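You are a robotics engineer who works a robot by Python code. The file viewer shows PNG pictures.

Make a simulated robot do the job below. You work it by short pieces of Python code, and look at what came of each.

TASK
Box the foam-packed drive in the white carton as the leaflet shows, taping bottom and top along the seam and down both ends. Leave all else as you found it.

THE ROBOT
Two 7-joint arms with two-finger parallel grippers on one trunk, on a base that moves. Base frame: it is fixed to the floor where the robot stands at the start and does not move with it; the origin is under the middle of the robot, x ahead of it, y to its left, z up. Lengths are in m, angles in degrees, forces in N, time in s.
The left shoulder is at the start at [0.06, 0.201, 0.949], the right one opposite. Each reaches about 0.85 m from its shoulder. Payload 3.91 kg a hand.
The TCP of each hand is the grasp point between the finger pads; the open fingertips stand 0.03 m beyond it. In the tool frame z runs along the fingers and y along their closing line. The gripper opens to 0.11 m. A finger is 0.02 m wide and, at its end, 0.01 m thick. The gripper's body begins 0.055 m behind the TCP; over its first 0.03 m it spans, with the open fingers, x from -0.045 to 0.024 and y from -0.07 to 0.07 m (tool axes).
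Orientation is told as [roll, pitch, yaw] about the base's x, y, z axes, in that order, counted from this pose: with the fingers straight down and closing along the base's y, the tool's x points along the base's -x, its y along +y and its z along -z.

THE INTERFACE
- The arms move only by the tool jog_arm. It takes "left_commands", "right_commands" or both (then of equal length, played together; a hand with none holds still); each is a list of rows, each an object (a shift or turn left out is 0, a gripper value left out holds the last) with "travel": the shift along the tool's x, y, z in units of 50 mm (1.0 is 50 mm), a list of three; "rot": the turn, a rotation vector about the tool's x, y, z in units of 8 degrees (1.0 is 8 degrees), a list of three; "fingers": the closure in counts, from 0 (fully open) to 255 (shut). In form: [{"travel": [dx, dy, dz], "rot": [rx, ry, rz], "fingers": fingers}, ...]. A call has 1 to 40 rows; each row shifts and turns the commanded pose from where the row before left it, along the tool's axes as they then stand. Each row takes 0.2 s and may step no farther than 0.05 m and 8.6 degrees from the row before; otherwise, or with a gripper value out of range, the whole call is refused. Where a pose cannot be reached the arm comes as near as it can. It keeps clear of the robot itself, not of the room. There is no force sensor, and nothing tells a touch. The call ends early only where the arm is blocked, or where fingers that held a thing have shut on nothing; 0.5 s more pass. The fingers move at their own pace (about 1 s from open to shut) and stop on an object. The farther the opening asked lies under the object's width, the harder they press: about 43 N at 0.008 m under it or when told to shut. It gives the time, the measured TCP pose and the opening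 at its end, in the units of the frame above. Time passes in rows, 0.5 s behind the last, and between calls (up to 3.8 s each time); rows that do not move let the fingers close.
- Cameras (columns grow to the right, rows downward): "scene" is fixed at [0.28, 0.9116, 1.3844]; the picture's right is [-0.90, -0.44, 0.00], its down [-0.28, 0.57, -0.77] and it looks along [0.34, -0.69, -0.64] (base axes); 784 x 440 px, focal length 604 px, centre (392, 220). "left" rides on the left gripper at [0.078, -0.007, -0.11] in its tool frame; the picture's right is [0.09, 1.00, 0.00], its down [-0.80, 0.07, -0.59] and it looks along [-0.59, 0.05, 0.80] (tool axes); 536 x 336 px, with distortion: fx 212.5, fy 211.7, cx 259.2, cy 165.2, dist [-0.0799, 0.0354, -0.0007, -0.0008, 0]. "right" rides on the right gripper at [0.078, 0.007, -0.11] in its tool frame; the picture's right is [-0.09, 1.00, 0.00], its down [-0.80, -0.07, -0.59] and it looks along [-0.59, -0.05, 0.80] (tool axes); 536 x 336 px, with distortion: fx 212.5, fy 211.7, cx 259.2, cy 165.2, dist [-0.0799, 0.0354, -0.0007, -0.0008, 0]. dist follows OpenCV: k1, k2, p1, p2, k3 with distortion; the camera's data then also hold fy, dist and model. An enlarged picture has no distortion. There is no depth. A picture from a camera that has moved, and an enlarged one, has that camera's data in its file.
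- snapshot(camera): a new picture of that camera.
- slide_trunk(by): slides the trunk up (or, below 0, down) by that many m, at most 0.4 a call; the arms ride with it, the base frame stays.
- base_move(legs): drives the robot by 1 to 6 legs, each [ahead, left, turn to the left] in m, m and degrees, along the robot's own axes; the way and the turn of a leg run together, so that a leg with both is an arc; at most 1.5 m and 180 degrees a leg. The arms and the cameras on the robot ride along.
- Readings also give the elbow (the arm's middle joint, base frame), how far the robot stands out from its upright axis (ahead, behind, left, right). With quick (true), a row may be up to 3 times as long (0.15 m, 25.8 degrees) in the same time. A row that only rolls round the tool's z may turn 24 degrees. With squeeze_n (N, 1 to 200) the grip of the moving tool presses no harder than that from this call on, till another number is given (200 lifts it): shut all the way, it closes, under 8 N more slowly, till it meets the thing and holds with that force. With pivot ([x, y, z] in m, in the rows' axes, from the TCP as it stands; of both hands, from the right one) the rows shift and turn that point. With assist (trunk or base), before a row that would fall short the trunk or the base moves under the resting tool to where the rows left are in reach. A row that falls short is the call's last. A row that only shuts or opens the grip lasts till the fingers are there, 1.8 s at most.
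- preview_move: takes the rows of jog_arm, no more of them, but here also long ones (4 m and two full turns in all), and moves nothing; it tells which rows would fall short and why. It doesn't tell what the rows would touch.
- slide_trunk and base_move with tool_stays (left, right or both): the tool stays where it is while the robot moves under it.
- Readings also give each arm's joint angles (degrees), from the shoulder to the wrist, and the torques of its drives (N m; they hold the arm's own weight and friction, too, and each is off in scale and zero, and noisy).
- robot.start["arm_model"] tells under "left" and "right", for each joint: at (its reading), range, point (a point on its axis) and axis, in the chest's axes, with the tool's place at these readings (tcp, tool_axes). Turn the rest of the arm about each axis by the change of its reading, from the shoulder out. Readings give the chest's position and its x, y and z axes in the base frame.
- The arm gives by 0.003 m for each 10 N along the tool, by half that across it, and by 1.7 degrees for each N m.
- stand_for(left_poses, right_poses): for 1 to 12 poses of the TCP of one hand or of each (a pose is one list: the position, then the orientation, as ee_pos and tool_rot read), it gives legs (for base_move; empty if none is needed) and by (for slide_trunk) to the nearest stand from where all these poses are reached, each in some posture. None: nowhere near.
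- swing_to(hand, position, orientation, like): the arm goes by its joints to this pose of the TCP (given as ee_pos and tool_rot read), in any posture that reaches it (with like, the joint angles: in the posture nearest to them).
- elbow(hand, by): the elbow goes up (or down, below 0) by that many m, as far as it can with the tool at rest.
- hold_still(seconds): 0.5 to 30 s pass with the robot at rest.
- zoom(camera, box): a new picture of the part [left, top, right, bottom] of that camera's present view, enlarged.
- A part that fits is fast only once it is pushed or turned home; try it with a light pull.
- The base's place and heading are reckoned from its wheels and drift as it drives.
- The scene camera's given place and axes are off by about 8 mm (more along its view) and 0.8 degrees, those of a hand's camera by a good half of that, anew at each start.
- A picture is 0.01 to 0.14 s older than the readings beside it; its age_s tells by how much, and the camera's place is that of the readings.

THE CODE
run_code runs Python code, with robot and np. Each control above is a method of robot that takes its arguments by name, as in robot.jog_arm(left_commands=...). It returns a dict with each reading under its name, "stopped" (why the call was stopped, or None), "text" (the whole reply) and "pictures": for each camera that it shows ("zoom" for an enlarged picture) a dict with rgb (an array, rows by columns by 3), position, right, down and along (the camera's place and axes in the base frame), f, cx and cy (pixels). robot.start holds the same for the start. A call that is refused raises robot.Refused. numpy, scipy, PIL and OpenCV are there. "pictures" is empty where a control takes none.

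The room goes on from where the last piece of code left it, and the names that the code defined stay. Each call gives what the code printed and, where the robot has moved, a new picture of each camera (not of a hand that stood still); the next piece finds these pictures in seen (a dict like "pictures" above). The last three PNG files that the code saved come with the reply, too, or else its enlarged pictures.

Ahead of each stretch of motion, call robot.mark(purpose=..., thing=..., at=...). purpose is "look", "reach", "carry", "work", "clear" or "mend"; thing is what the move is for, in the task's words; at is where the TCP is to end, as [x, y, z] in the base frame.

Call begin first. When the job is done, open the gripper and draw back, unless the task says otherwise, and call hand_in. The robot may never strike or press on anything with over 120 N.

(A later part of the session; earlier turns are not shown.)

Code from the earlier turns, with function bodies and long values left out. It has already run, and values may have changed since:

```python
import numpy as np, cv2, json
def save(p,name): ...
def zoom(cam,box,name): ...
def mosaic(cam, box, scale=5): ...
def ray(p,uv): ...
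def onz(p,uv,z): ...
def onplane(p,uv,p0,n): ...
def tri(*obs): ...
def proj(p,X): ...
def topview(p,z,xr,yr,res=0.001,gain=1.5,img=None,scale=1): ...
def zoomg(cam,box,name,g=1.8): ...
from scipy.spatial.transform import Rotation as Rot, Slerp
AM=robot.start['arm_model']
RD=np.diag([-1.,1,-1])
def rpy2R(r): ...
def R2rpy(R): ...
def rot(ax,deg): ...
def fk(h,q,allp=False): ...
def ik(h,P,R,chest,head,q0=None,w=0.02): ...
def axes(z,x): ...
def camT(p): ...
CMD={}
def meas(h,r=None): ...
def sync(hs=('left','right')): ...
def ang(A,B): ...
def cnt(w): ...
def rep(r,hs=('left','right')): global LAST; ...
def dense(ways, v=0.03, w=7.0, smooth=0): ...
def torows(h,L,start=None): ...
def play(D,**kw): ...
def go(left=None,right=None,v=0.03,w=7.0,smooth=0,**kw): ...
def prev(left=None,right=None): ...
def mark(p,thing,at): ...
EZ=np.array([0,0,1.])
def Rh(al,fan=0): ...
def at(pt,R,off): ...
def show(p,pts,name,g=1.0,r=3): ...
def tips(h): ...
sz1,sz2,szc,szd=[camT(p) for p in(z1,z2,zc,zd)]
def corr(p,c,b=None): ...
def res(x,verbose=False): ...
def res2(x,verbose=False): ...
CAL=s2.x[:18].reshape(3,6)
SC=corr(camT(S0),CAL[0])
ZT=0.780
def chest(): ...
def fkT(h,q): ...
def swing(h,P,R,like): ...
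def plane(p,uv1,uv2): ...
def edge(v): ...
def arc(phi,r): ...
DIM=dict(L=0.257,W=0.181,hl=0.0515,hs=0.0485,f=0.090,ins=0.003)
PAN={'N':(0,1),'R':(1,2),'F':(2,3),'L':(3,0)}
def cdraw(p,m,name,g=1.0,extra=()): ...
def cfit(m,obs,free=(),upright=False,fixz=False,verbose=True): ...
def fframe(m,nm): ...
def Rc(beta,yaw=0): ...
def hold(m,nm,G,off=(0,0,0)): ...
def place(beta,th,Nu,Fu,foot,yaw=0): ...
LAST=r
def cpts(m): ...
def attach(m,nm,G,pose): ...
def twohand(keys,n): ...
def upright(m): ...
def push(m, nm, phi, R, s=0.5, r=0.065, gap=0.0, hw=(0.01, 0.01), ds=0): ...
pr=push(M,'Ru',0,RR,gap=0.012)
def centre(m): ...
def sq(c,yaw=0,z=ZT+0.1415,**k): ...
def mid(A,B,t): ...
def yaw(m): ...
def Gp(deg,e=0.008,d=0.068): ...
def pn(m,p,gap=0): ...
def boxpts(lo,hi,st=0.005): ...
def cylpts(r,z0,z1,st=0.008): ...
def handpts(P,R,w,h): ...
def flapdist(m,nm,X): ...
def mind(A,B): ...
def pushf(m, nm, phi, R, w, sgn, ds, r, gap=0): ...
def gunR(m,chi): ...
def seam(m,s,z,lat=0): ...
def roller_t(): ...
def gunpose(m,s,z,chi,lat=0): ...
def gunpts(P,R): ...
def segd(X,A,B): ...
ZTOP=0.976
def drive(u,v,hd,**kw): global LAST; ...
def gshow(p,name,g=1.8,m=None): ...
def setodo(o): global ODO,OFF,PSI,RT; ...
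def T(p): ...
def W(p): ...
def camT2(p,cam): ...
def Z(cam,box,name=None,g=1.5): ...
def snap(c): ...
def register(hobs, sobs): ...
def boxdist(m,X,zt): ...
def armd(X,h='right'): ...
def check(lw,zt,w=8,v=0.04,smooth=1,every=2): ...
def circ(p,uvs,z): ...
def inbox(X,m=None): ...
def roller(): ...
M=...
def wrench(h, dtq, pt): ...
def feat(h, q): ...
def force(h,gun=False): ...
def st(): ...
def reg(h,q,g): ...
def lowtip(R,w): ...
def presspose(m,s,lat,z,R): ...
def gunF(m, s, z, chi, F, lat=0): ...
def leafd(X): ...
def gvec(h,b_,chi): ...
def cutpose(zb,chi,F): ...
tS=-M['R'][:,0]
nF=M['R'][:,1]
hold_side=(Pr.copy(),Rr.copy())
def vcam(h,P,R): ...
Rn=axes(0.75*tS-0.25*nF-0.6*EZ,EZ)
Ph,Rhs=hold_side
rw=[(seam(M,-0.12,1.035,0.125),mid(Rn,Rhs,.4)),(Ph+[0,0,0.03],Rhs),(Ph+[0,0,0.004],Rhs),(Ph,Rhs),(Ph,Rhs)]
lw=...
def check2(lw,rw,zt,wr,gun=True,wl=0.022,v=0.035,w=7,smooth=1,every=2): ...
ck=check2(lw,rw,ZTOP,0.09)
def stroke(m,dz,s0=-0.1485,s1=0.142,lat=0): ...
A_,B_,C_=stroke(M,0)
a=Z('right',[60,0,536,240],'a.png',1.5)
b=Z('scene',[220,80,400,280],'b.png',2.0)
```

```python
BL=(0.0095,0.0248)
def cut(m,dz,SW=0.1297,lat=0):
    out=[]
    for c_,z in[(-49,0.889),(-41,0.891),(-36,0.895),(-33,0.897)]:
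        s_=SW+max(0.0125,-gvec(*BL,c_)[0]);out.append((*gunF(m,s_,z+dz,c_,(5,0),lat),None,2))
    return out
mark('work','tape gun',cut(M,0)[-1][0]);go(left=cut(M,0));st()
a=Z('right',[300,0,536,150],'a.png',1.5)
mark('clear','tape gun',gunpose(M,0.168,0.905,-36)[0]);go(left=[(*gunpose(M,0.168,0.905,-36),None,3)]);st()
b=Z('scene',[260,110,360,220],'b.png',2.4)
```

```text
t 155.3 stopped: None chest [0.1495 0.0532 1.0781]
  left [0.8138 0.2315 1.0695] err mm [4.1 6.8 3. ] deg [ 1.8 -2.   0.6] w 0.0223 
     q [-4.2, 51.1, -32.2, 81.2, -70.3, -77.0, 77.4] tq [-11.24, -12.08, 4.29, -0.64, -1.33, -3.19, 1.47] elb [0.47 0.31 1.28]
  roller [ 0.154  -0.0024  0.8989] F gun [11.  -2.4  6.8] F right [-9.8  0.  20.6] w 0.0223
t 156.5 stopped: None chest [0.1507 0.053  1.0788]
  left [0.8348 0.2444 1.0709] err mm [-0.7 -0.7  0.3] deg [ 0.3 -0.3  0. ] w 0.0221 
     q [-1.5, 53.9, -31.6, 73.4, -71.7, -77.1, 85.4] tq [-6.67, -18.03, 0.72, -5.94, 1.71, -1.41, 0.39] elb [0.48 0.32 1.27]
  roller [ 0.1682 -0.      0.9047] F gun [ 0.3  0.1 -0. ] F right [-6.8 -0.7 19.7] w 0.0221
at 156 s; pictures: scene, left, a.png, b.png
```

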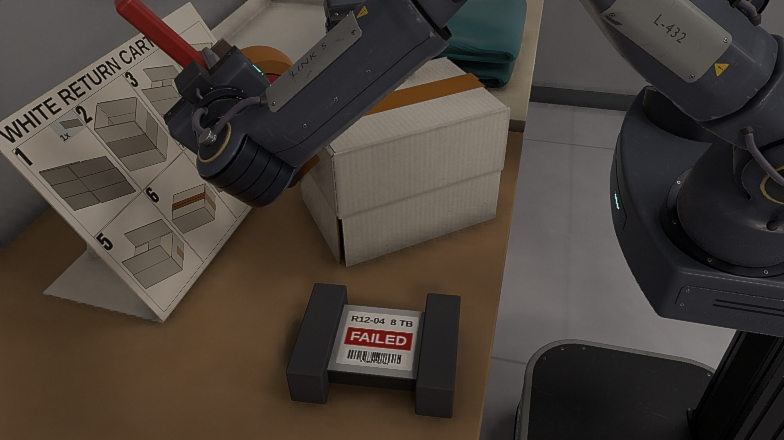

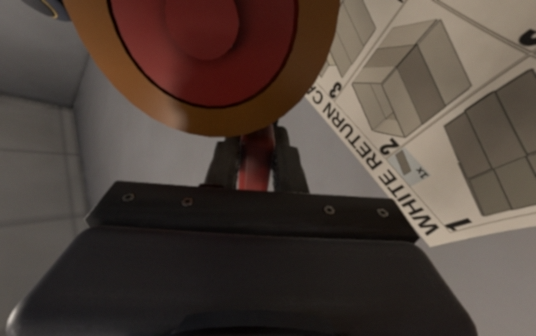

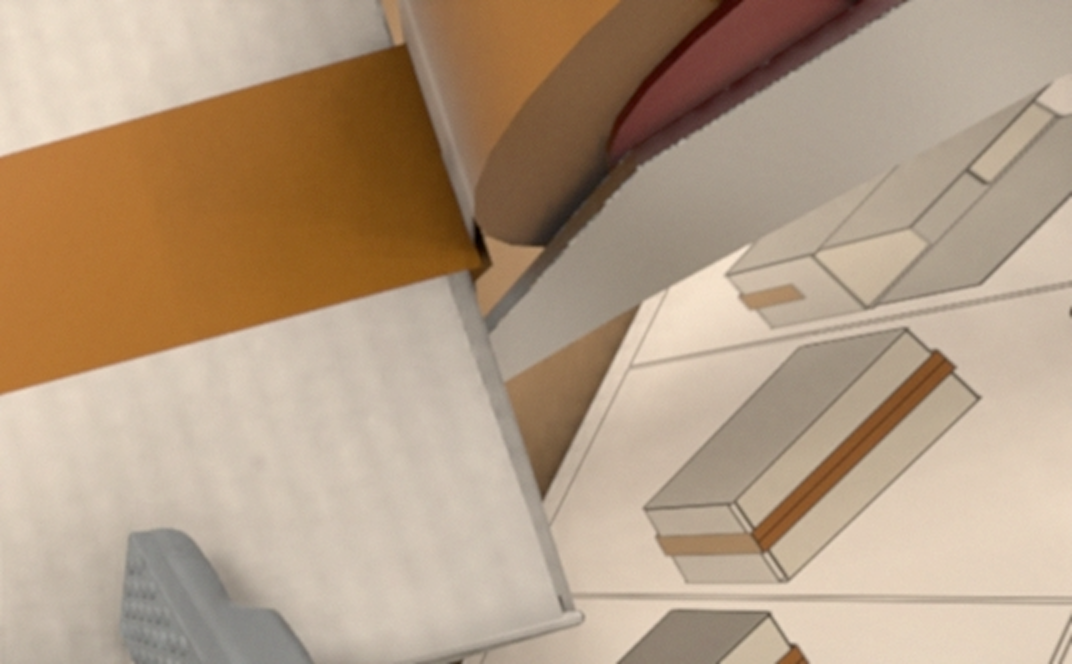

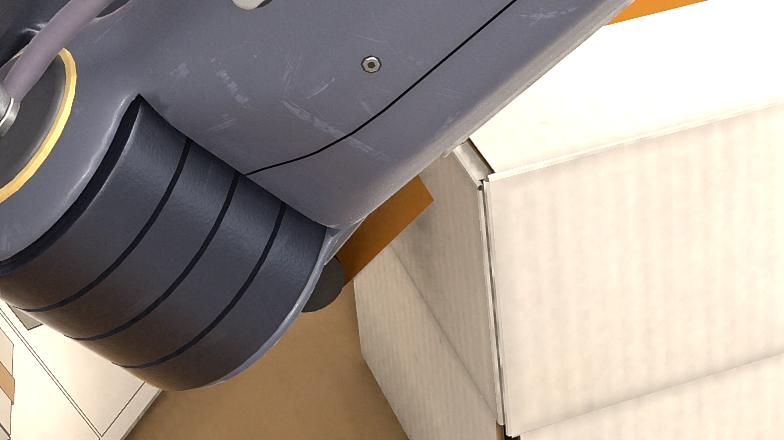

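```python
b2=Z('scene',[240,30,560,290],'a.png',1.8)
print(inbox(onplane(b,(432,200),seam(M,0,0.9,-0.024),nF)),inbox(onplane(b,(345,287),seam(M,0,0.9,-0.024),nF)),inbox(onplane(b,(319,285),seam(M,0,0.9,-0.026),nF)),inbox(onplane(b,(482,183),seam(M,0,0.9,-0.092),nF)))
b3=Z('scene',[285,140,335,180],'b.png',2.4);a=Z('right',[340,0,500,110],'c.png',1.5)
```

```text
[ 0.1238 -0.024   0.9219] [ 0.1581 -0.024   0.8957] [ 0.1674 -0.026   0.9007] [ 0.126  -0.092   0.9696]
at 156 s; pictures: a.png, b.png, c.png
```

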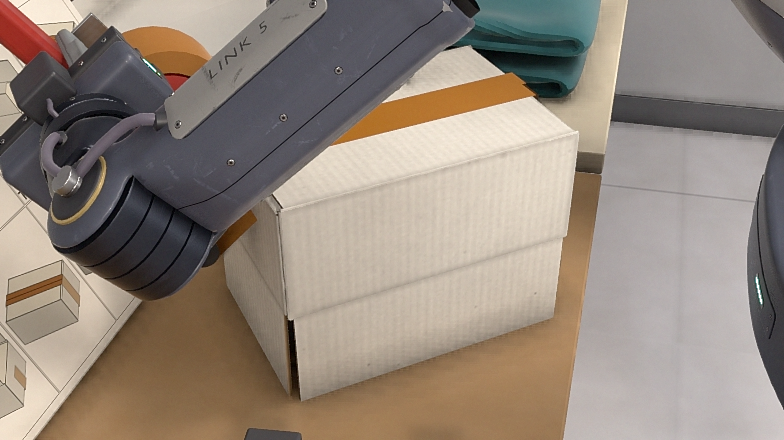

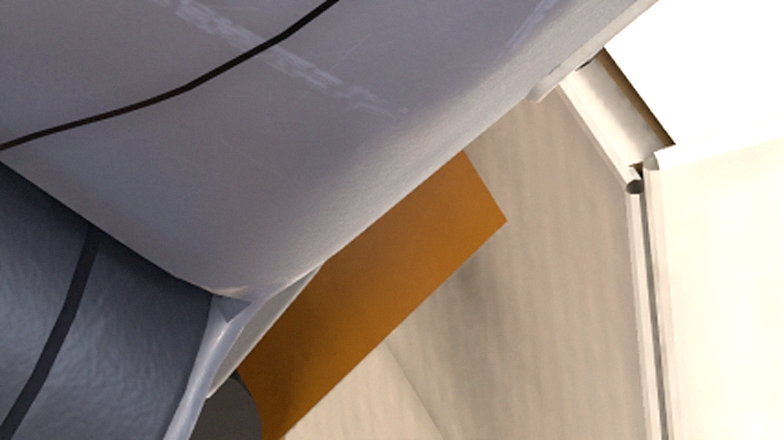

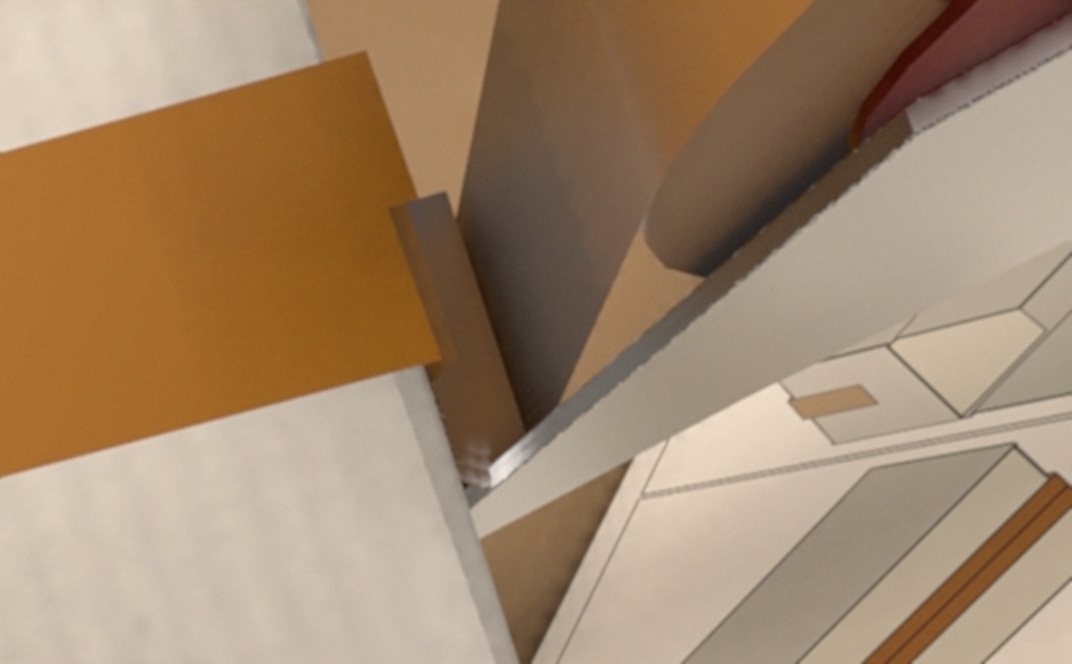

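```python
M=cfit(M,[(b2,dict(Nd0t=(301,400),Nd1t=(554,317),Nu1c=(578,133),Nu0c=(281,210),Nd0c=(289,318),Nd1c=(567,236),Ld3t=(228,286)))],[],upright=True,fixz=True);M['P']=M['P']+0.001*M['R'][:,1];print(centre(M),yaw(M),roller())
tS=-M['R'][:,0];nF=M['R'][:,1]
print(inbox(onplane(b,(432,200),seam(M,0.1335,0.9),tS)),inbox(onplane(b,(432,200),seam(M,0,0.9,-0.024),nF)))
mark('mend','tape gun',gunpose(M,0.172,0.935,-36)[0]);go(left=[(*gunpose(M,0.172,0.935,-36),None,3)]);st()
b=Z('scene',[275,110,355,190],'b.png',2.4)
```

```text
res mm [-0.4  0.3  0.4 -0.1  1.3 -1.2 -0.8  0.2  0.6  1.2 -0.1  0.2 -1.  -1.5]
{'P': array([0.6895, 0.2346, 0.9215]), 'R': array([[-0.7719,  0.6358, -0.    ],
       [-0.6358, -0.7719,  0.    ],
       [ 0.    ,  0.    ,  1.    ]]), 'th': 90, 'Nu': 90, 'Lu': 90, 'Ru': 90, 'Fu': 90, 'W': 0.182}
[0.6472 0.0806 0.973 ] -50.521335930849744 [0.1716 0.0021 0.9047]
[ 0.1335 -0.0421  0.9351] [ 0.1281 -0.024   0.9228]
t 157.5 stopped: None chest [0.1507 0.0531 1.0787]
  left [0.8345 0.2476 1.1021] err mm [ 1.1 -0.7  1.5] deg [ 0.1 -0.1 -0.2] w 0.0221 
     q [-3.0, 50.2, -32.1, 74.6, -72.7, -75.5, 88.1] tq [-6.62, -17.11, 0.37, -6.82, 1.62, -1.27, 0.36] elb [0.47 0.32 1.28]
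  roller [0.1726 0.001  0.9364] F gun [0.2 0.3 0.3] F right [-7.1 -0.8 19.7] w 0.0221
at 158 s; pictures: scene, left, b.png
```

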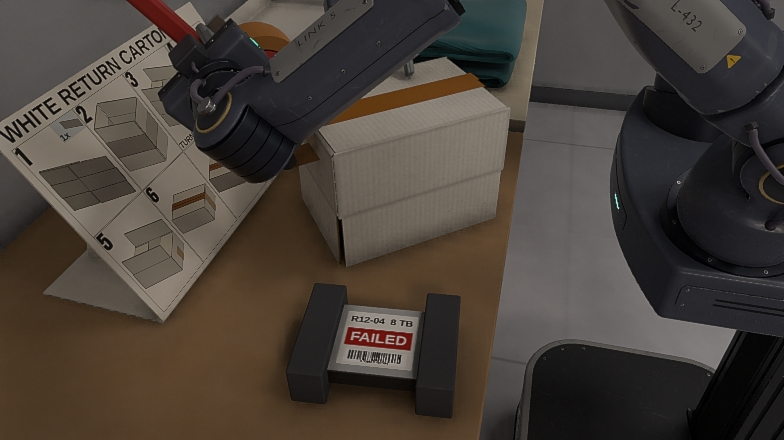

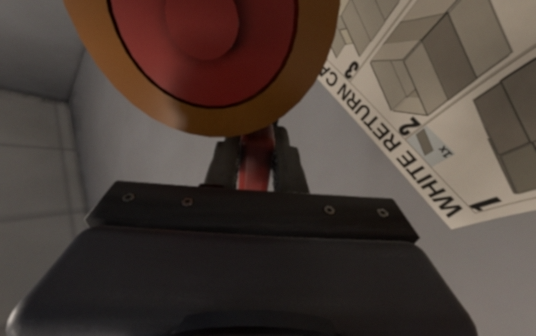

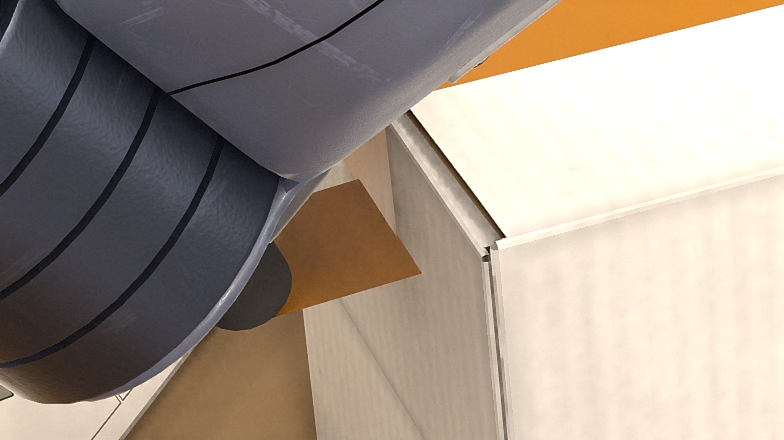

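```python
for uv in[(397,238),(387,125),(343,160),(421,272),(360,180)]: print(inbox(onplane(b,uv,seam(M,0.134,0.9),tS)))
lw=[(*gunpose(M,0.149,0.942,-55),None,3),(*gunF(M,0.142,0.941,-58,(7,0)),None,2)]+[gunF(M,0.142,z,-58,(7,0)) for z in(0.934,0.926,0.918,0.910,0.903,0.899)]
prev(left=lw);mark('mend','tape gun',lw[-1][0]);go(left=lw);st()
```

```text
[ 0.134  -0.028   0.9378]
[ 0.134  -0.0303  0.971 ]
[0.134  0.0126 0.9377]
[ 0.134  -0.0453  0.938 ]
[ 0.134  -0.001   0.9394]
every row is in reach
t 160.1 stopped: None chest [0.1511 0.0534 1.0788]
  left [0.8531 0.2669 1.0251] err mm [1.  3.3 1.9] deg [ 1.2 -0.8  0.3] w 0.0221 
     q [4.5, 60.3, -28.1, 66.8, -72.0, -76.6, 106.8] tq [-8.66, -17.04, 2.06, -4.8, 0.91, -2.21, 1.04] elb [0.5  0.33 1.23]
  roller [ 0.1417 -0.0023  0.902 ] F gun [5.6 0.3 0.5] F right [-8.2 -0.8 19.9] w 0.0221
at 160 s; pictures: scene, left
```

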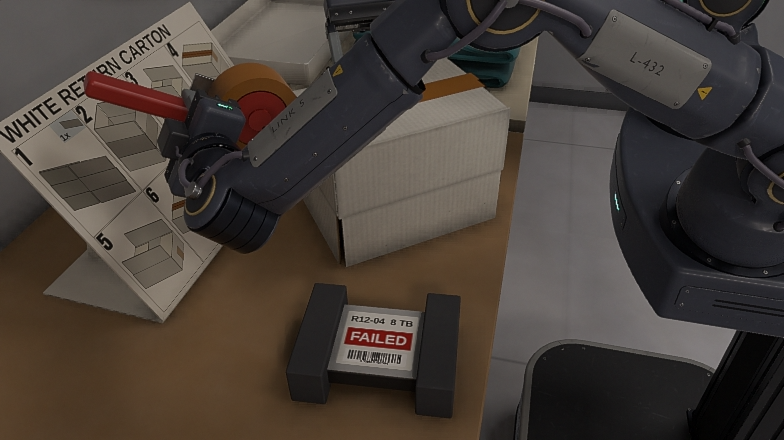

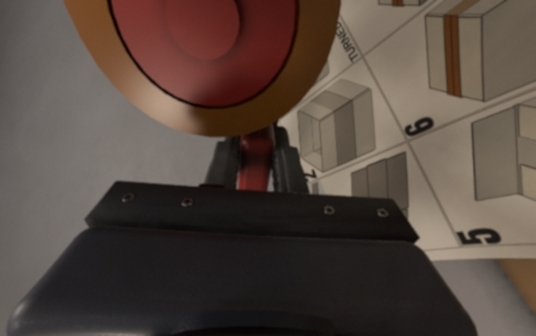

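```python
def cut(m,dz,SW=0.1292,lat=0,seq=((-49,0.901),(-41,0.902),(-36,0.904)),F=5):
    out=[]
    for c_,z in seq:
        s_=SW+max(0.0125,-gvec(*BL,c_)[0]);out.append((*gunF(m,s_,z+dz,c_,(F,0),lat),None,2))
    return out
mark('work','tape gun',cut(M,0)[-1][0]);go(left=cut(M,0));st()
a=Z('right',[340,0,500,110],'a.png',1.5)
mark('clear','tape gun',gunpose(M,0.155,0.94,-36)[0]);go(left=[(*gunpose(M,0.151,0.91,-38),None,2),(*gunpose(M,0.160,0.945,-38),None,2)]);st()
b=Z('scene',[275,110,355,190],'b.png',2.4)
```

```text
t 161.7 stopped: None chest [0.1499 0.0537 1.0788]
  left [0.8134 0.2347 1.0729] err mm [2.9 5.4 3.3] deg [ 1.2 -1.7  0.5] w 0.0218 
     q [-3.9, 50.5, -31.6, 81.7, -69.9, -76.2, 80.5] tq [-10.76, -12.43, 3.85, -0.79, -1.09, -2.9, 1.38] elb [0.47 0.31 1.29]
  roller [ 0.1488 -0.0012  0.9069] F gun [10.6 -1.4  6.3] F right [-9.6 -0.6 20.5] w 0.0218
t 162.9 stopped: None chest [0.1493 0.0532 1.0791]
  left [0.8284 0.2435 1.1094] err mm [-0.1 -0.8  1.6] deg [ 0.   0.  -0.1] w 0.0218 
     q [-3.9, 48.6, -31.9, 76.2, -73.0, -74.5, 89.9] tq [-6.26, -16.61, 0.76, -6.4, 1.76, -1.42, 0.33] elb [0.46 0.31 1.29]
  roller [0.1594 0.0002 0.9466] F gun [ 0.3 -0.3  0.5] F right [-6.5 -1.2 19.5] w 0.0218
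at 163 s; pictures: scene, left, a.png, b.png
```

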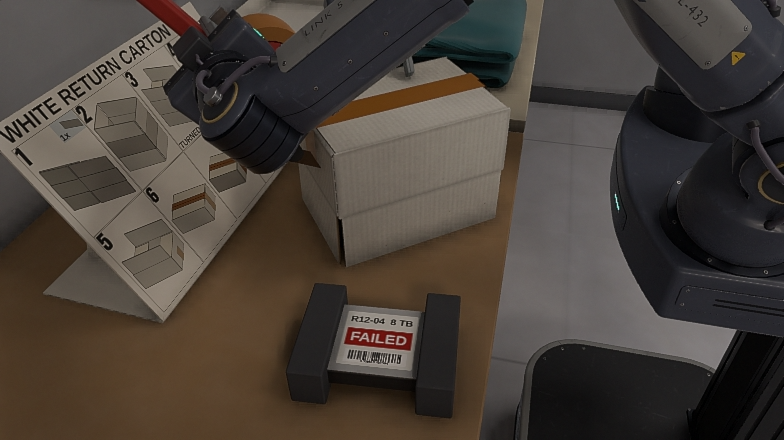

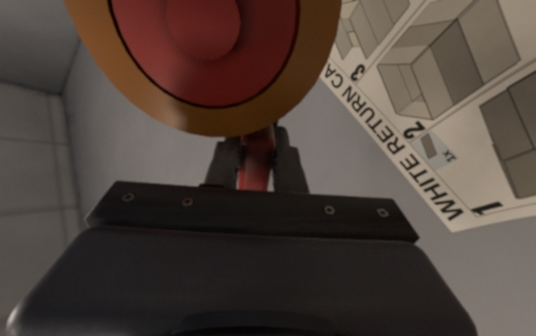

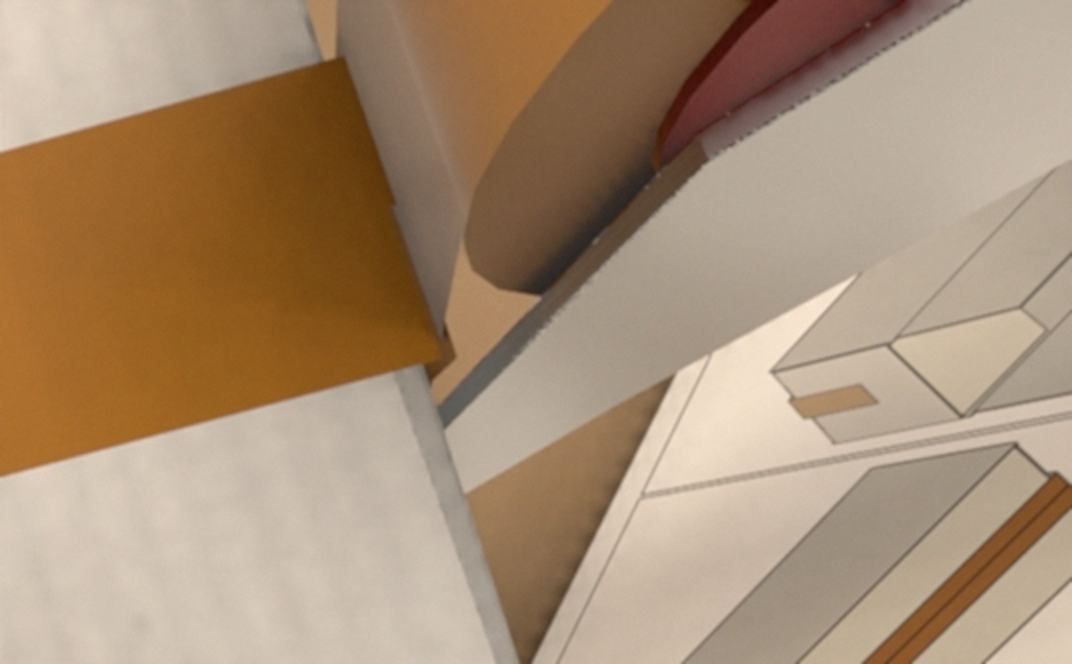

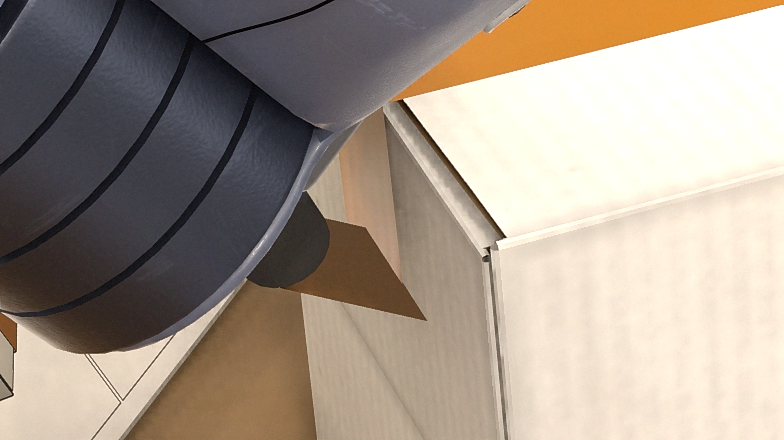

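```python
for uv in[(401,280),(383,105),(426,320)]: print(inbox(onplane(b,uv,seam(M,0.134,0.9),tS)))
lw=[(*gunpose(M,0.150,0.915,-42),None,2)]+cut(M,0,seq=((-38,0.913),(-30,0.916)),F=4.5)
mark('work','tape gun',lw[-1][0]);go(left=lw);st()
mark('clear','tape gun',gunpose(M,0.160,0.945,-34)[0]);go(left=[(*gunpose(M,0.153,0.92,-33),None,2),(*gunpose(M,0.162,0.948,-34),None,2)]);st()
b=Z('scene',[275,110,355,190],'b.png',2.4)
```

```text
[ 0.134  -0.0274  0.9251]
[ 0.134  -0.0289  0.9757]
[ 0.134  -0.0451  0.9239]
t 164.6 stopped: None chest [0.1499 0.0536 1.0792]
  left [0.8005 0.2217 1.09  ] err mm [1.9 2.2 1.1] deg [ 1.2 -1.7  0.2] w 0.0218 
     q [-7.0, 47.1, -32.8, 85.5, -70.0, -75.6, 74.4] tq [-7.89, -12.42, 2.75, -2.57, -0.25, -2.55, 1.3] elb [0.45 0.3  1.3 ]
  roller [0.1487 0.0004 0.9167] F gun [7.6 0.1 3.8] F right [-8.6 -1.2 20.2] w 0.0218
t 165.9 stopped: None chest [0.1493 0.0532 1.0791]
  left [0.8206 0.2372 1.1166] err mm [-0.6 -1.   0.4] deg [ 0.2 -0.1  0.1] w 0.0218 
     q [-5.7, 46.9, -32.9, 78.7, -72.7, -74.3, 85.4] tq [-6.07, -17.18, 0.59, -6.28, 1.68, -1.42, 0.32] elb [0.45 0.31 1.3 ]
  roller [0.1615 0.0004 0.9481] F gun [ 0.   0.6 -0.3] F right [-6.7 -1.4 19.3] w 0.0218
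at 166 s; pictures: scene, left, b.png
```

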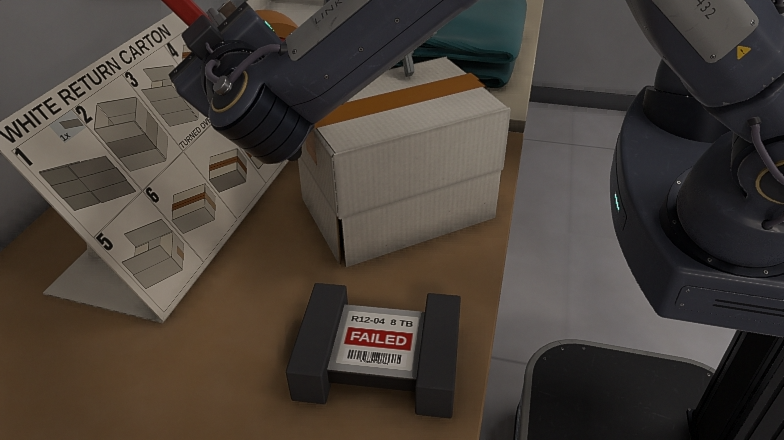

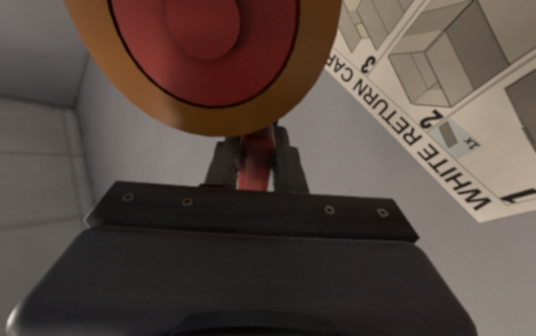

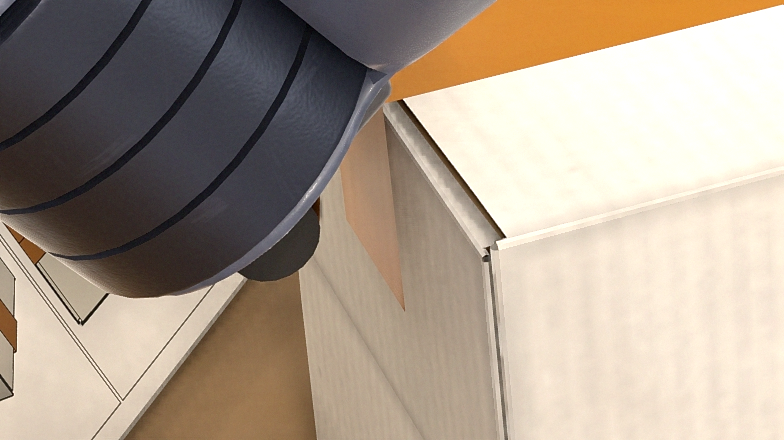

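```python
print(inbox(onplane(b,(405,310),seam(M,0.134,0.9),tS)))
czd=corr(szd,CAL[0]);DC=np.array([onz(czd,uv,0.831) for uv in[(180,38),(97,288),(593,73),(576,341)]]);print(DC,DC.mean(0))
def drived(X): return np.linalg.norm(X-np.clip(X,[0.495,0.30,0],[0.70,0.465,0.832]),axis=1).min()
def leafd(X):
    d=(0.866+0.054*(X[:,1]+0.025)+0.575*(X[:,2]-0.785)-X[:,0])*0.867
    return np.sqrt(np.maximum(d,0)**2+np.maximum(X[:,1]-0.40,0)**2+np.maximum(-0.035-X[:,1],0)**2+np.maximum(X[:,2]-1.05,0)**2).min()
PK=np.array([0.70,0.60,0.8195]);RK=rot(EZ,12)@RD
s0_=gunpose(M,0.17,0.99,-30,-0.08)
q0,e,_=ik('left',*s0_,*chest(),LAST['left_joint angles']);q1,e,_=ik('left',PK+[0,0,0.12],RK,*chest(),[10,52,-35,59,20,68,-11]);print(q0,q1,e)
for t in np.linspace(0,1,9):
    p,r,pts=fkT('left',q0+(q1-q0)*t);X=np.vstack(list({**gunpts(p,r),**handpts(p,r,.022,'left')}.values()));print('  ',p,(p+r@roller_t()),[round(x*1000) for x in(boxdist(M,X,ZTOP),leafd(X),drived(X),X[:,2].min()-ZT)])
HW=0.0935;ZC=0.886
def clamp(c,yw,flip,tilt,gap):
    # c: centre of the clamp axis. returns left, right poses; tilt>0 = wrist toward the taped face
    B=Rc(90,yw);t=-B[:,0];n=B[:,1];F=rot(-n,flip+1e-9);up=F@EZ;out=[]
    for sg in(1,-1):
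        a=np.radians(tilt);R=axes(sg*n*np.cos(a)-up*np.sin(a),-up);e=np.sign(tilt)*0.01
        out.append((np.array(c)-sg*n*(HW+gap)+e*up-R@np.array([-e,0,.03]),R))
    return out
ql=[10,55,-9,66,50,95,-130];qr=[5,55,20,70,-20,80,-70]
for z,fl,ti in[(ZC,0,30),(0.95,30,20),(0.97,90,0),(0.95,150,-18),(0.869,180,-25)]:
    L_,R_=clamp((0.64,0.09,z),-80,fl,ti,0);ql,e1_,el=ik('left',*L_,*chest(),ql);qr,e2_,er=ik('right',*R_,*chest(),qr)
    XL=np.vstack(list(handpts(*L_,.11,'left').values()));XR=np.vstack(list(handpts(*R_,.11,'right').values()))
    print(fl,ql,e1_,qr,e2_,round(drived(XL),3),XR[:,2].min().round(3),XR[:,1].min().round(3))
print('clothes',onz(SC,(352,62),0.805),onz(SC,(505,90),0.805),onplane(SC,(420,48),(0,-0.30,0),(0,1,0)))
```

```text
[ 0.134  -0.0279  0.9164]
[[0.6957 0.3228 0.831 ]
 [0.6806 0.4598 0.831 ]
 [0.5111 0.3013 0.831 ]
 [0.4952 0.44   0.831 ]] [0.5957 0.381  0.831 ]
[ -2.  36. -34.  85. -81. -79.  85.] [ 19.  55. -36.  43.  14.  74. -28.] 0.0
   [0.7666 0.2936 1.1606] [0.7251 0.246  0.9883] [21, 211, 148, 196]
   [0.8318 0.3792 1.1517] [0.8247 0.3596 0.9694] [136, 117, 161, 176]
   [0.8635 0.4759 1.1379] [0.8551 0.4908 0.9552] [224, 119, 173, 160]
   [0.8624 0.5658 1.1142] [0.8223 0.6002 0.9384] [280, 153, 186, 140]
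   [0.8365 0.6339 1.0791] [0.7507 0.6634 0.9196] [298, 224, 199, 118]
   [0.7978 0.6704 1.0363] [0.6693 0.6772 0.9055] [312, 270, 179, 100]
   [0.7582 0.6731 0.9934] [0.5993 0.6566 0.9031] [329, 285, 152, 95]
   [0.7256 0.6466 0.9599] [0.5496 0.6233 0.9135] [310, 282, 112, 101]
   [0.7023 0.6011 0.9447] [0.5194 0.5955 0.9309] [278, 265, 85, 123]
0 [  15.   46.   -9.  102.   58.   58. -147.] 0.0 [  36.   68.   46.   81.   -6.   57. -102.] 0.0 0.032 0.864 -0.268
30 [  17.   47.   -7.   93.   54.   78. -112.] 0.0 [ 32.  69.  45.  70.   6.  78. -78.] 0.0 0.07 0.902 -0.275
90 [ 24.  50.  -3.  99.  68.  83. -64.] 0.0 [ 36.  69.  38.  77.  29.  74. -33.] 0.0 0.066 0.897 -0.285
150 [ 17.  41. -10. 110.  74.  67.  -7.] 0.0 [28. 54. 23. 89. 40. 60. 19.] 0.0 0.089 0.91 -0.286
180 [ 13.  52. -16. 100.  66.  66.  25.] 0.0 [18. 62. 11. 79. 35. 65. 48.] 0.0 0.041 0.861 -0.275
clothes [ 0.8634 -0.3751  0.805 ] [ 0.5181 -0.3141  0.805 ] [ 0.6934 -0.3     0.8848]
at 166 s; pictures: none, as the robot has not moved
```

```python
Pr,Rr=CMD['right']
mark('carry','tape gun',PK);go(left=[(*s0_,None,4)],right=[(Pr+0.04*EZ+0.03*nF,Rr,0.11)],smooth=1)
q0=np.array(LAST['left_joint angles']);ok=True
for t in np.linspace(0,1,9):
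    p,r,pts=fkT('left',q0+(q1-q0)*t);X=np.vstack(list({**gunpts(p,r),**handpts(p,r,.022,'left')}.values()));ok&=min(boxdist(M,X,ZTOP),leafd(X),drived(X))>0.015
assert ok
swing('left',PK+[0,0,0.12],RK,q1)
YF=-80;CF=np.array([0.64,0.09,ZC]);(PLc,RLc),(PRc,RRc)=clamp(CF,YF,0,30,0)
def lead(c,yw,gap):
    B=Rc(90,yw);t=-B[:,0];n=B[:,1]
    return [(np.r_[c[:2],ZC+0.01]+sg*(0.063*t-(HW+gap)*n)-R@np.array([-.01,.063,.03]),R) for sg,R in((1,RLc),(-1,RRc))]
pl,pr=lead(centre(M),yaw(M),0.015)
qa=np.array(LAST['right_joint angles']);qb,e,_=ik('right',*pr,*chest(),[30,66,45,81,-6,57,-102]);print(qa,qb,e)
rw=[]
for t in(0.25,0.5,0.75):
    p,r,_=fkT('right',qa+(qb-qa)*t);rw.append((p+[0,-0.035,0.02],Rot.from_matrix(r).as_matrix()))
rw.append(pr)
lw=[(PK+[0,0,z],RK) for z in(0.07,0.03,0.008,-0.0005)]
ck=check2(lw,rw,ZTOP,0.11,w=8.4);prev(left=lw,right=rw)
```

```text
t 167.9 stopped: None chest [0.1522 0.0529 1.0785]
  left [0.7657 0.2967 1.1639] err mm [-1.6 -0.7  1. ] deg [ 0.1 -0.   0.3] w 0.0218 
     q [-5.0, 35.8, -38.3, 85.8, -79.3, -80.4, 84.7] tq [-5.69, -14.45, 0.47, -6.42, 1.71, -1.13, 0.32] elb [0.4  0.33 1.34]
  right [ 0.7147 -0.0044  1.0338] err mm [-1.8  0.3  2.3] deg [0.1 0.1 0.2] w 0.1098 
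     q [11.7, 60.5, 42.7, 54.0, -13.6, 88.0, 84.9] tq [-7.2, -17.42, 5.84, -3.48, 0.86, 0.04, 0.03] elb [ 0.5  -0.26  1.21]
Traceback (most recent call last):
  File "code94", line 8, in <module>
    swing('left',PK+[0,0,0.12],RK,q1)
    ~~~~~^^^^^^^^^^^^^^^^^^^^^^^^^^^^
  File "code20", line 3, in swing
    r=robot.swing_to(hand=h,position=[float(x) for x in W(P)],orientation=[float(x) for x in R2rpy(RT@R)],like=[float(x) for x in like])
Refused: it found no way there; nothing moved
at 168 s; pictures: scene, right, left
```

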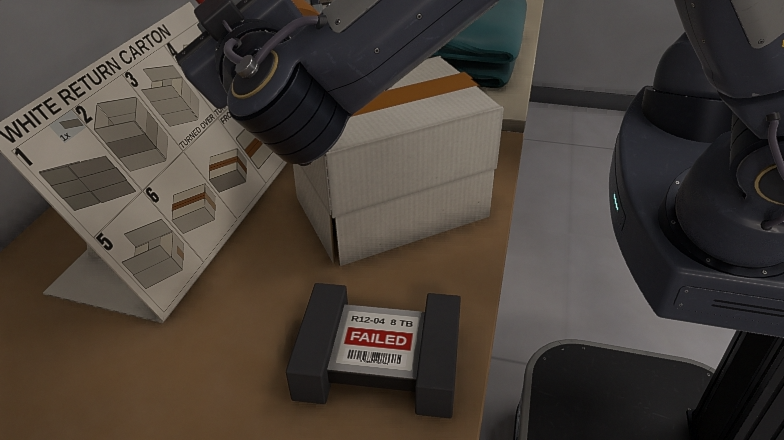

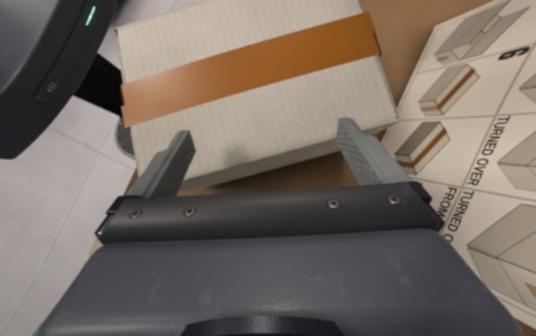

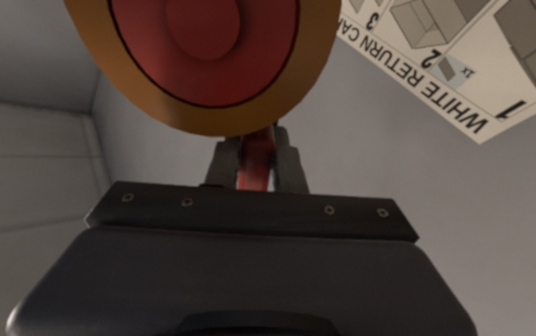

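```python
def jpath(h,qa,qb,ts):
    out=[]
    for t in ts:
        p,r,_=fkT(h,np.array(qa)+(np.array(qb)-np.array(qa))*t);out.append((p,Rot.from_matrix(r).as_matrix()))
    return out
lw=jpath('left',q0,q1,np.linspace(0,1,9)[1:-1])+[(PK+[0,0,0.09],RK),(PK+[0,0,0.012],RK)]
prev(left=lw);mark('carry','tape gun',PK);go(left=lw,v=0.045,w=8.4,smooth=2)
b=Z('scene',[240,30,560,290],'b.png',1.8);print(force('left',1))
```

```text
every row is in reach
t 174.7 stopped: None chest [0.1518 0.0542 1.0782]
  left [0.7004 0.6003 0.8327] err mm [0.4 0.3 1.2] deg [ 0.1 -0.1  0.2] w 0.0217 
     q [39.5, 60.7, 13.5, 46.0, -31.5, 65.1, -10.6] tq [-6.11, -20.82, 1.81, -5.37, -0.06, 0.31, 0.18] elb [0.43 0.49 1.17]
[0.3261 0.1072 0.1099]
at 175 s; pictures: scene, left, b.png
```

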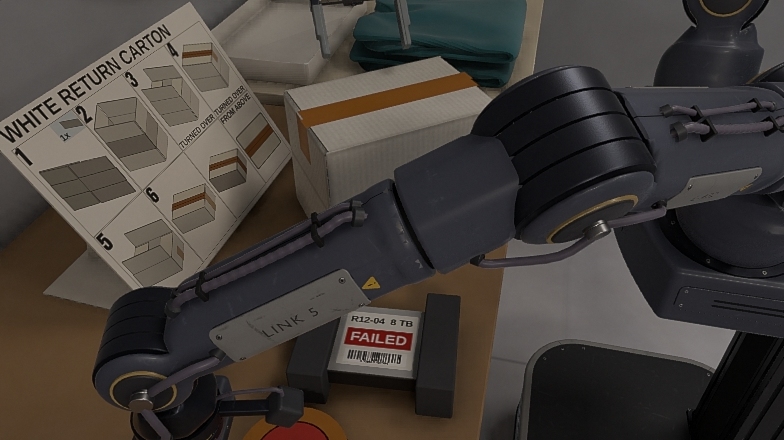

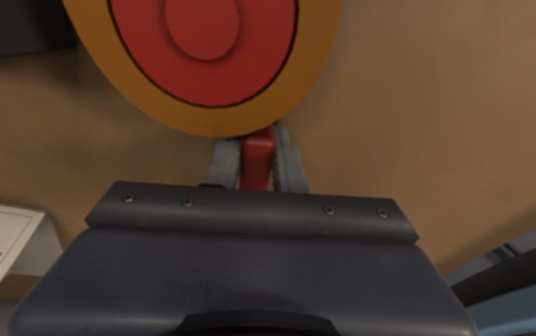

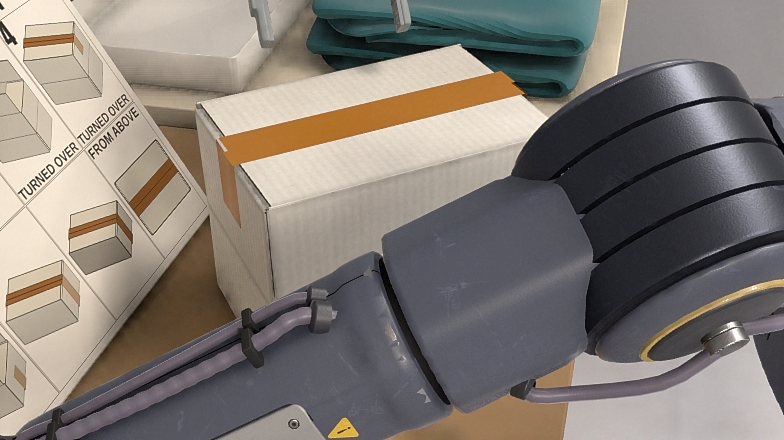

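```python
import inspect
p=snap('scene'); show(p,[],'a.png')
z=Z('scene',[240,30,560,290],'b.png')
pl=snap('left'); show(pl,[],'c.png')
print(cpts(M))
```

```text
{'Nu0c': array([0.6892, 0.2349, 0.973 ]), 'Nu0h': array([0.6869, 0.233 , 0.973 ]), 'Nu0t': array([0.7441, 0.1635, 0.973 ]), 'Nu1c': array([0.4878, 0.069 , 0.973 ]), 'Nu1h': array([0.4901, 0.0709, 0.973 ]), 'Nu1t': array([0.5473, 0.0014, 0.973 ]), 'Nd0c': array([0.6892, 0.2349, 0.87  ]), 'Nd0h': array([0.6869, 0.233 , 0.87  ]), 'Nd0t': array([0.6869, 0.233 , 0.78  ]), 'Nd1c': array([0.4878, 0.069 , 0.87  ]), 'Nd1h': array([0.4901, 0.0709, 0.87  ]), 'Nd1t': array([0.4901, 0.0709, 0.78  ]), 'Ru1c': array([0.4876, 0.067 , 0.97  ]), 'Ru1h': array([0.4895, 0.0647, 0.97  ]), 'Ru1t': array([0.5589, 0.1219, 0.97  ]), 'Ru2c': array([ 0.6033, -0.0735,  0.97  ]), 'Ru2h': array([ 0.6014, -0.0712,  0.97  ]), 'Ru2t': array([ 0.6708, -0.0139,  0.97  ]), 'Rd1c': array([0.4876, 0.067 , 0.873 ]), 'Rd1h': array([0.4895, 0.0647, 0.873 ]), 'Rd1t': array([0.4895, 0.0647, 0.783 ]), 'Rd2c': array([ 0.6033, -0.0735,  0.873 ]), 'Rd2h': array([ 0.6014, -0.0712,  0.873 ]), 'Rd2t': array([ 0.6014, -0.0712,  0.783 ]), 'Fu2c': array([ 0.6053, -0.0737,  0.973 ]), 'Fu2h': array([ 0.6076, -0.0718,  0.973 ]), 'Fu2t': array([ 0.5503, -0.0023,  0.973 ]), 'Fu3c': array([0.8067, 0.0923, 0.973 ]), 'Fu3h': array([0.8044, 0.0904, 0.973 ]), 'Fu3t': array([0.7472, 0.1598, 0.973 ]), 'Fd2c': array([ 0.6053, -0.0737,  0.87  ]), 'Fd2h': array([ 0.6076, -0.0718,  0.87  ]), 'Fd2t': array([ 0.6076, -0.0718,  0.78  ]), 'Fd3c': array([0.8067, 0.0923, 0.87  ]), 'Fd3h': array([0.8044, 0.0904, 0.87  ]), 'Fd3t': array([0.8044, 0.0904, 0.78  ]), 'Lu3c': array([0.8069, 0.0942, 0.97  ]), 'Lu3h': array([0.805 , 0.0966, 0.97  ]), 'Lu3t': array([0.7355, 0.0393, 0.97  ]), 'Lu0c':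 array([0.6912, 0.2347, 0.97  ]), 'Lu0h': array([0.6931, 0.2324, 0.97  ]), 'Lu0t': array([0.6236, 0.1752, 0.97  ]), 'Ld3c': array([0.8069, 0.0942, 0.873 ]), 'Ld3h': array([0.805 , 0.0966, 0.873 ]), 'Ld3t': array([0.805 , 0.0966, 0.783 ]), 'Ld0c': array([0.6912, 0.2347, 0.873 ]), 'Ld0h': array([0.6931, 0.2324, 0.873 ]), 'Ld0t': array([0.6931, 0.2324, 0.783 ])}
at 175 s; pictures: a.png, b.png, c.png
```

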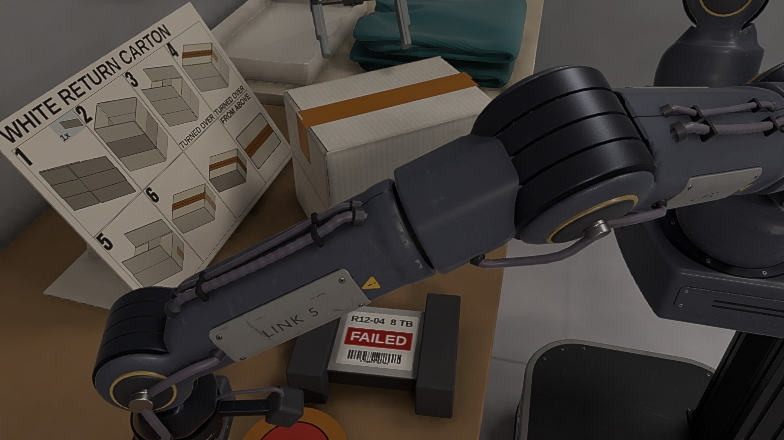

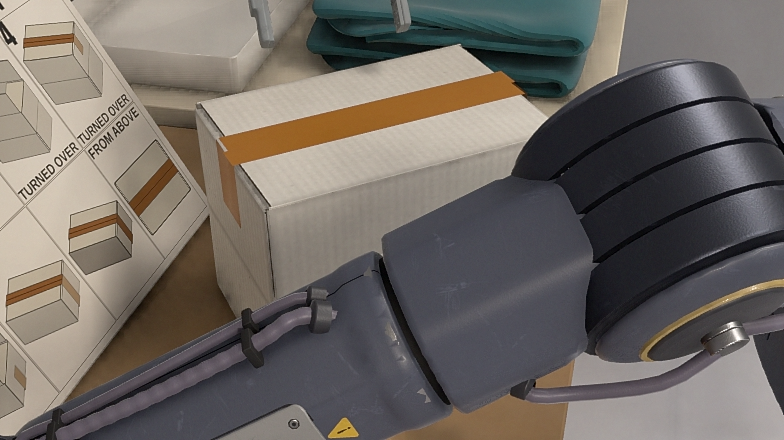

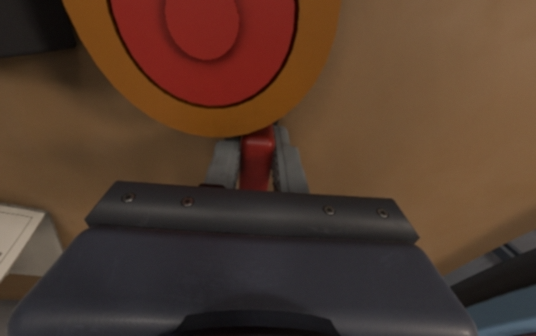

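```python
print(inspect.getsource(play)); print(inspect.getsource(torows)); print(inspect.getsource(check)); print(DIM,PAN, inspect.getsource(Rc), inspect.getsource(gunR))
z1=Z('scene',[0,0,320,180],'a.png',1.8)
z2=Z('scene',[40,130,330,293],'b.png',1.8)
print(AM['left']['range'],AM['right']['range'])
```

```text
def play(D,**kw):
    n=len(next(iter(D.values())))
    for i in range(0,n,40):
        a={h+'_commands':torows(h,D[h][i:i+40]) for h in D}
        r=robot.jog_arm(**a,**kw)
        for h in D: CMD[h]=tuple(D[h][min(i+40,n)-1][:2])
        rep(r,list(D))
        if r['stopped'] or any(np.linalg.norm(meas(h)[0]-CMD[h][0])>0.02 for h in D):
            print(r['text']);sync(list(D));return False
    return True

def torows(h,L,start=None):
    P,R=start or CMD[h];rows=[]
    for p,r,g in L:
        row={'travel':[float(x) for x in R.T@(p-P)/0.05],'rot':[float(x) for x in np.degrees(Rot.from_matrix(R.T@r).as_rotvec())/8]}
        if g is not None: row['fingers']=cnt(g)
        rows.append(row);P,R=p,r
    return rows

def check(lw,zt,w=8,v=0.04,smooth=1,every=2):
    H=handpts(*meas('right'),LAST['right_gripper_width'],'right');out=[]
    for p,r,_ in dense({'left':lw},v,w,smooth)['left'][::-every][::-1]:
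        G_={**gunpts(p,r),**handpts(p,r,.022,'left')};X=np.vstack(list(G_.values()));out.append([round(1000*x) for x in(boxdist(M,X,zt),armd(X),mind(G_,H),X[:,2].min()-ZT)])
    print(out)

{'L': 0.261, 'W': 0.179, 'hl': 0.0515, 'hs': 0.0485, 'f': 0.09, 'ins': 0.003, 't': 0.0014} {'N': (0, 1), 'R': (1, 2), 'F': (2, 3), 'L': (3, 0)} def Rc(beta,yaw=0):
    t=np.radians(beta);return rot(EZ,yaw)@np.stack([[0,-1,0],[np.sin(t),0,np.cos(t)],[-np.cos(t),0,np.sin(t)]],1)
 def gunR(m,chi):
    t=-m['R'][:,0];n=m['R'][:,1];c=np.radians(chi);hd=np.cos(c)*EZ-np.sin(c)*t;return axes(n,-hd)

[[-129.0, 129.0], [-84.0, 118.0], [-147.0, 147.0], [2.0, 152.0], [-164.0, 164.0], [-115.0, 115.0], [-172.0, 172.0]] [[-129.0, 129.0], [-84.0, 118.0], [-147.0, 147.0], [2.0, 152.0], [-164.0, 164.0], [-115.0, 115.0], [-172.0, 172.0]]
at 175 s; pictures: a.png, b.png
```

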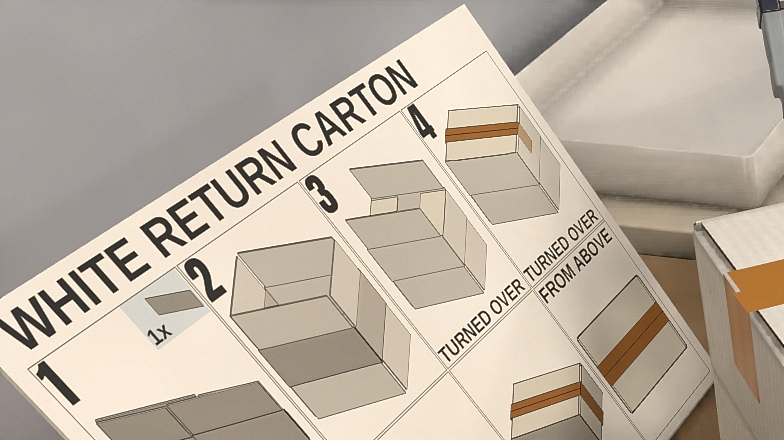

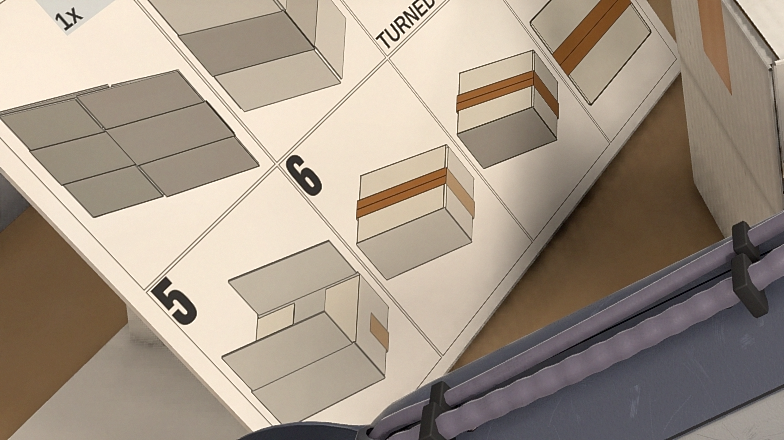

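```python
z=Z('scene',[240,30,560,290])
M2=cfit(M,[(z,{'Nu0c':(268,211),'Fu3c':(197,104),'Fu2c':(461,45)})],upright=True,fixz=True)
print(centre(M2),yaw(M2))
cdraw(z,M2,'a.png',1.5)
pr=snap('right');cdraw(pr,M2,'b.png',1.5)
```

```text
res mm [ 0.9 -1.2 -1.8  0.1  0.9  0.9]
{'P': array([0.6975, 0.2351, 0.9215]), 'R': array([[-0.7756,  0.6312, -0.    ],
       [-0.6312, -0.7756,  0.    ],
       [ 0.    ,  0.    ,  1.    ]]), 'th': 90, 'Nu': 90, 'Lu': 90, 'Ru': 90, 'Fu': 90, 'W': 0.182}
[0.6538 0.0822 0.973 ] -50.86210933893128
at 175 s; pictures: a.png, b.png
```

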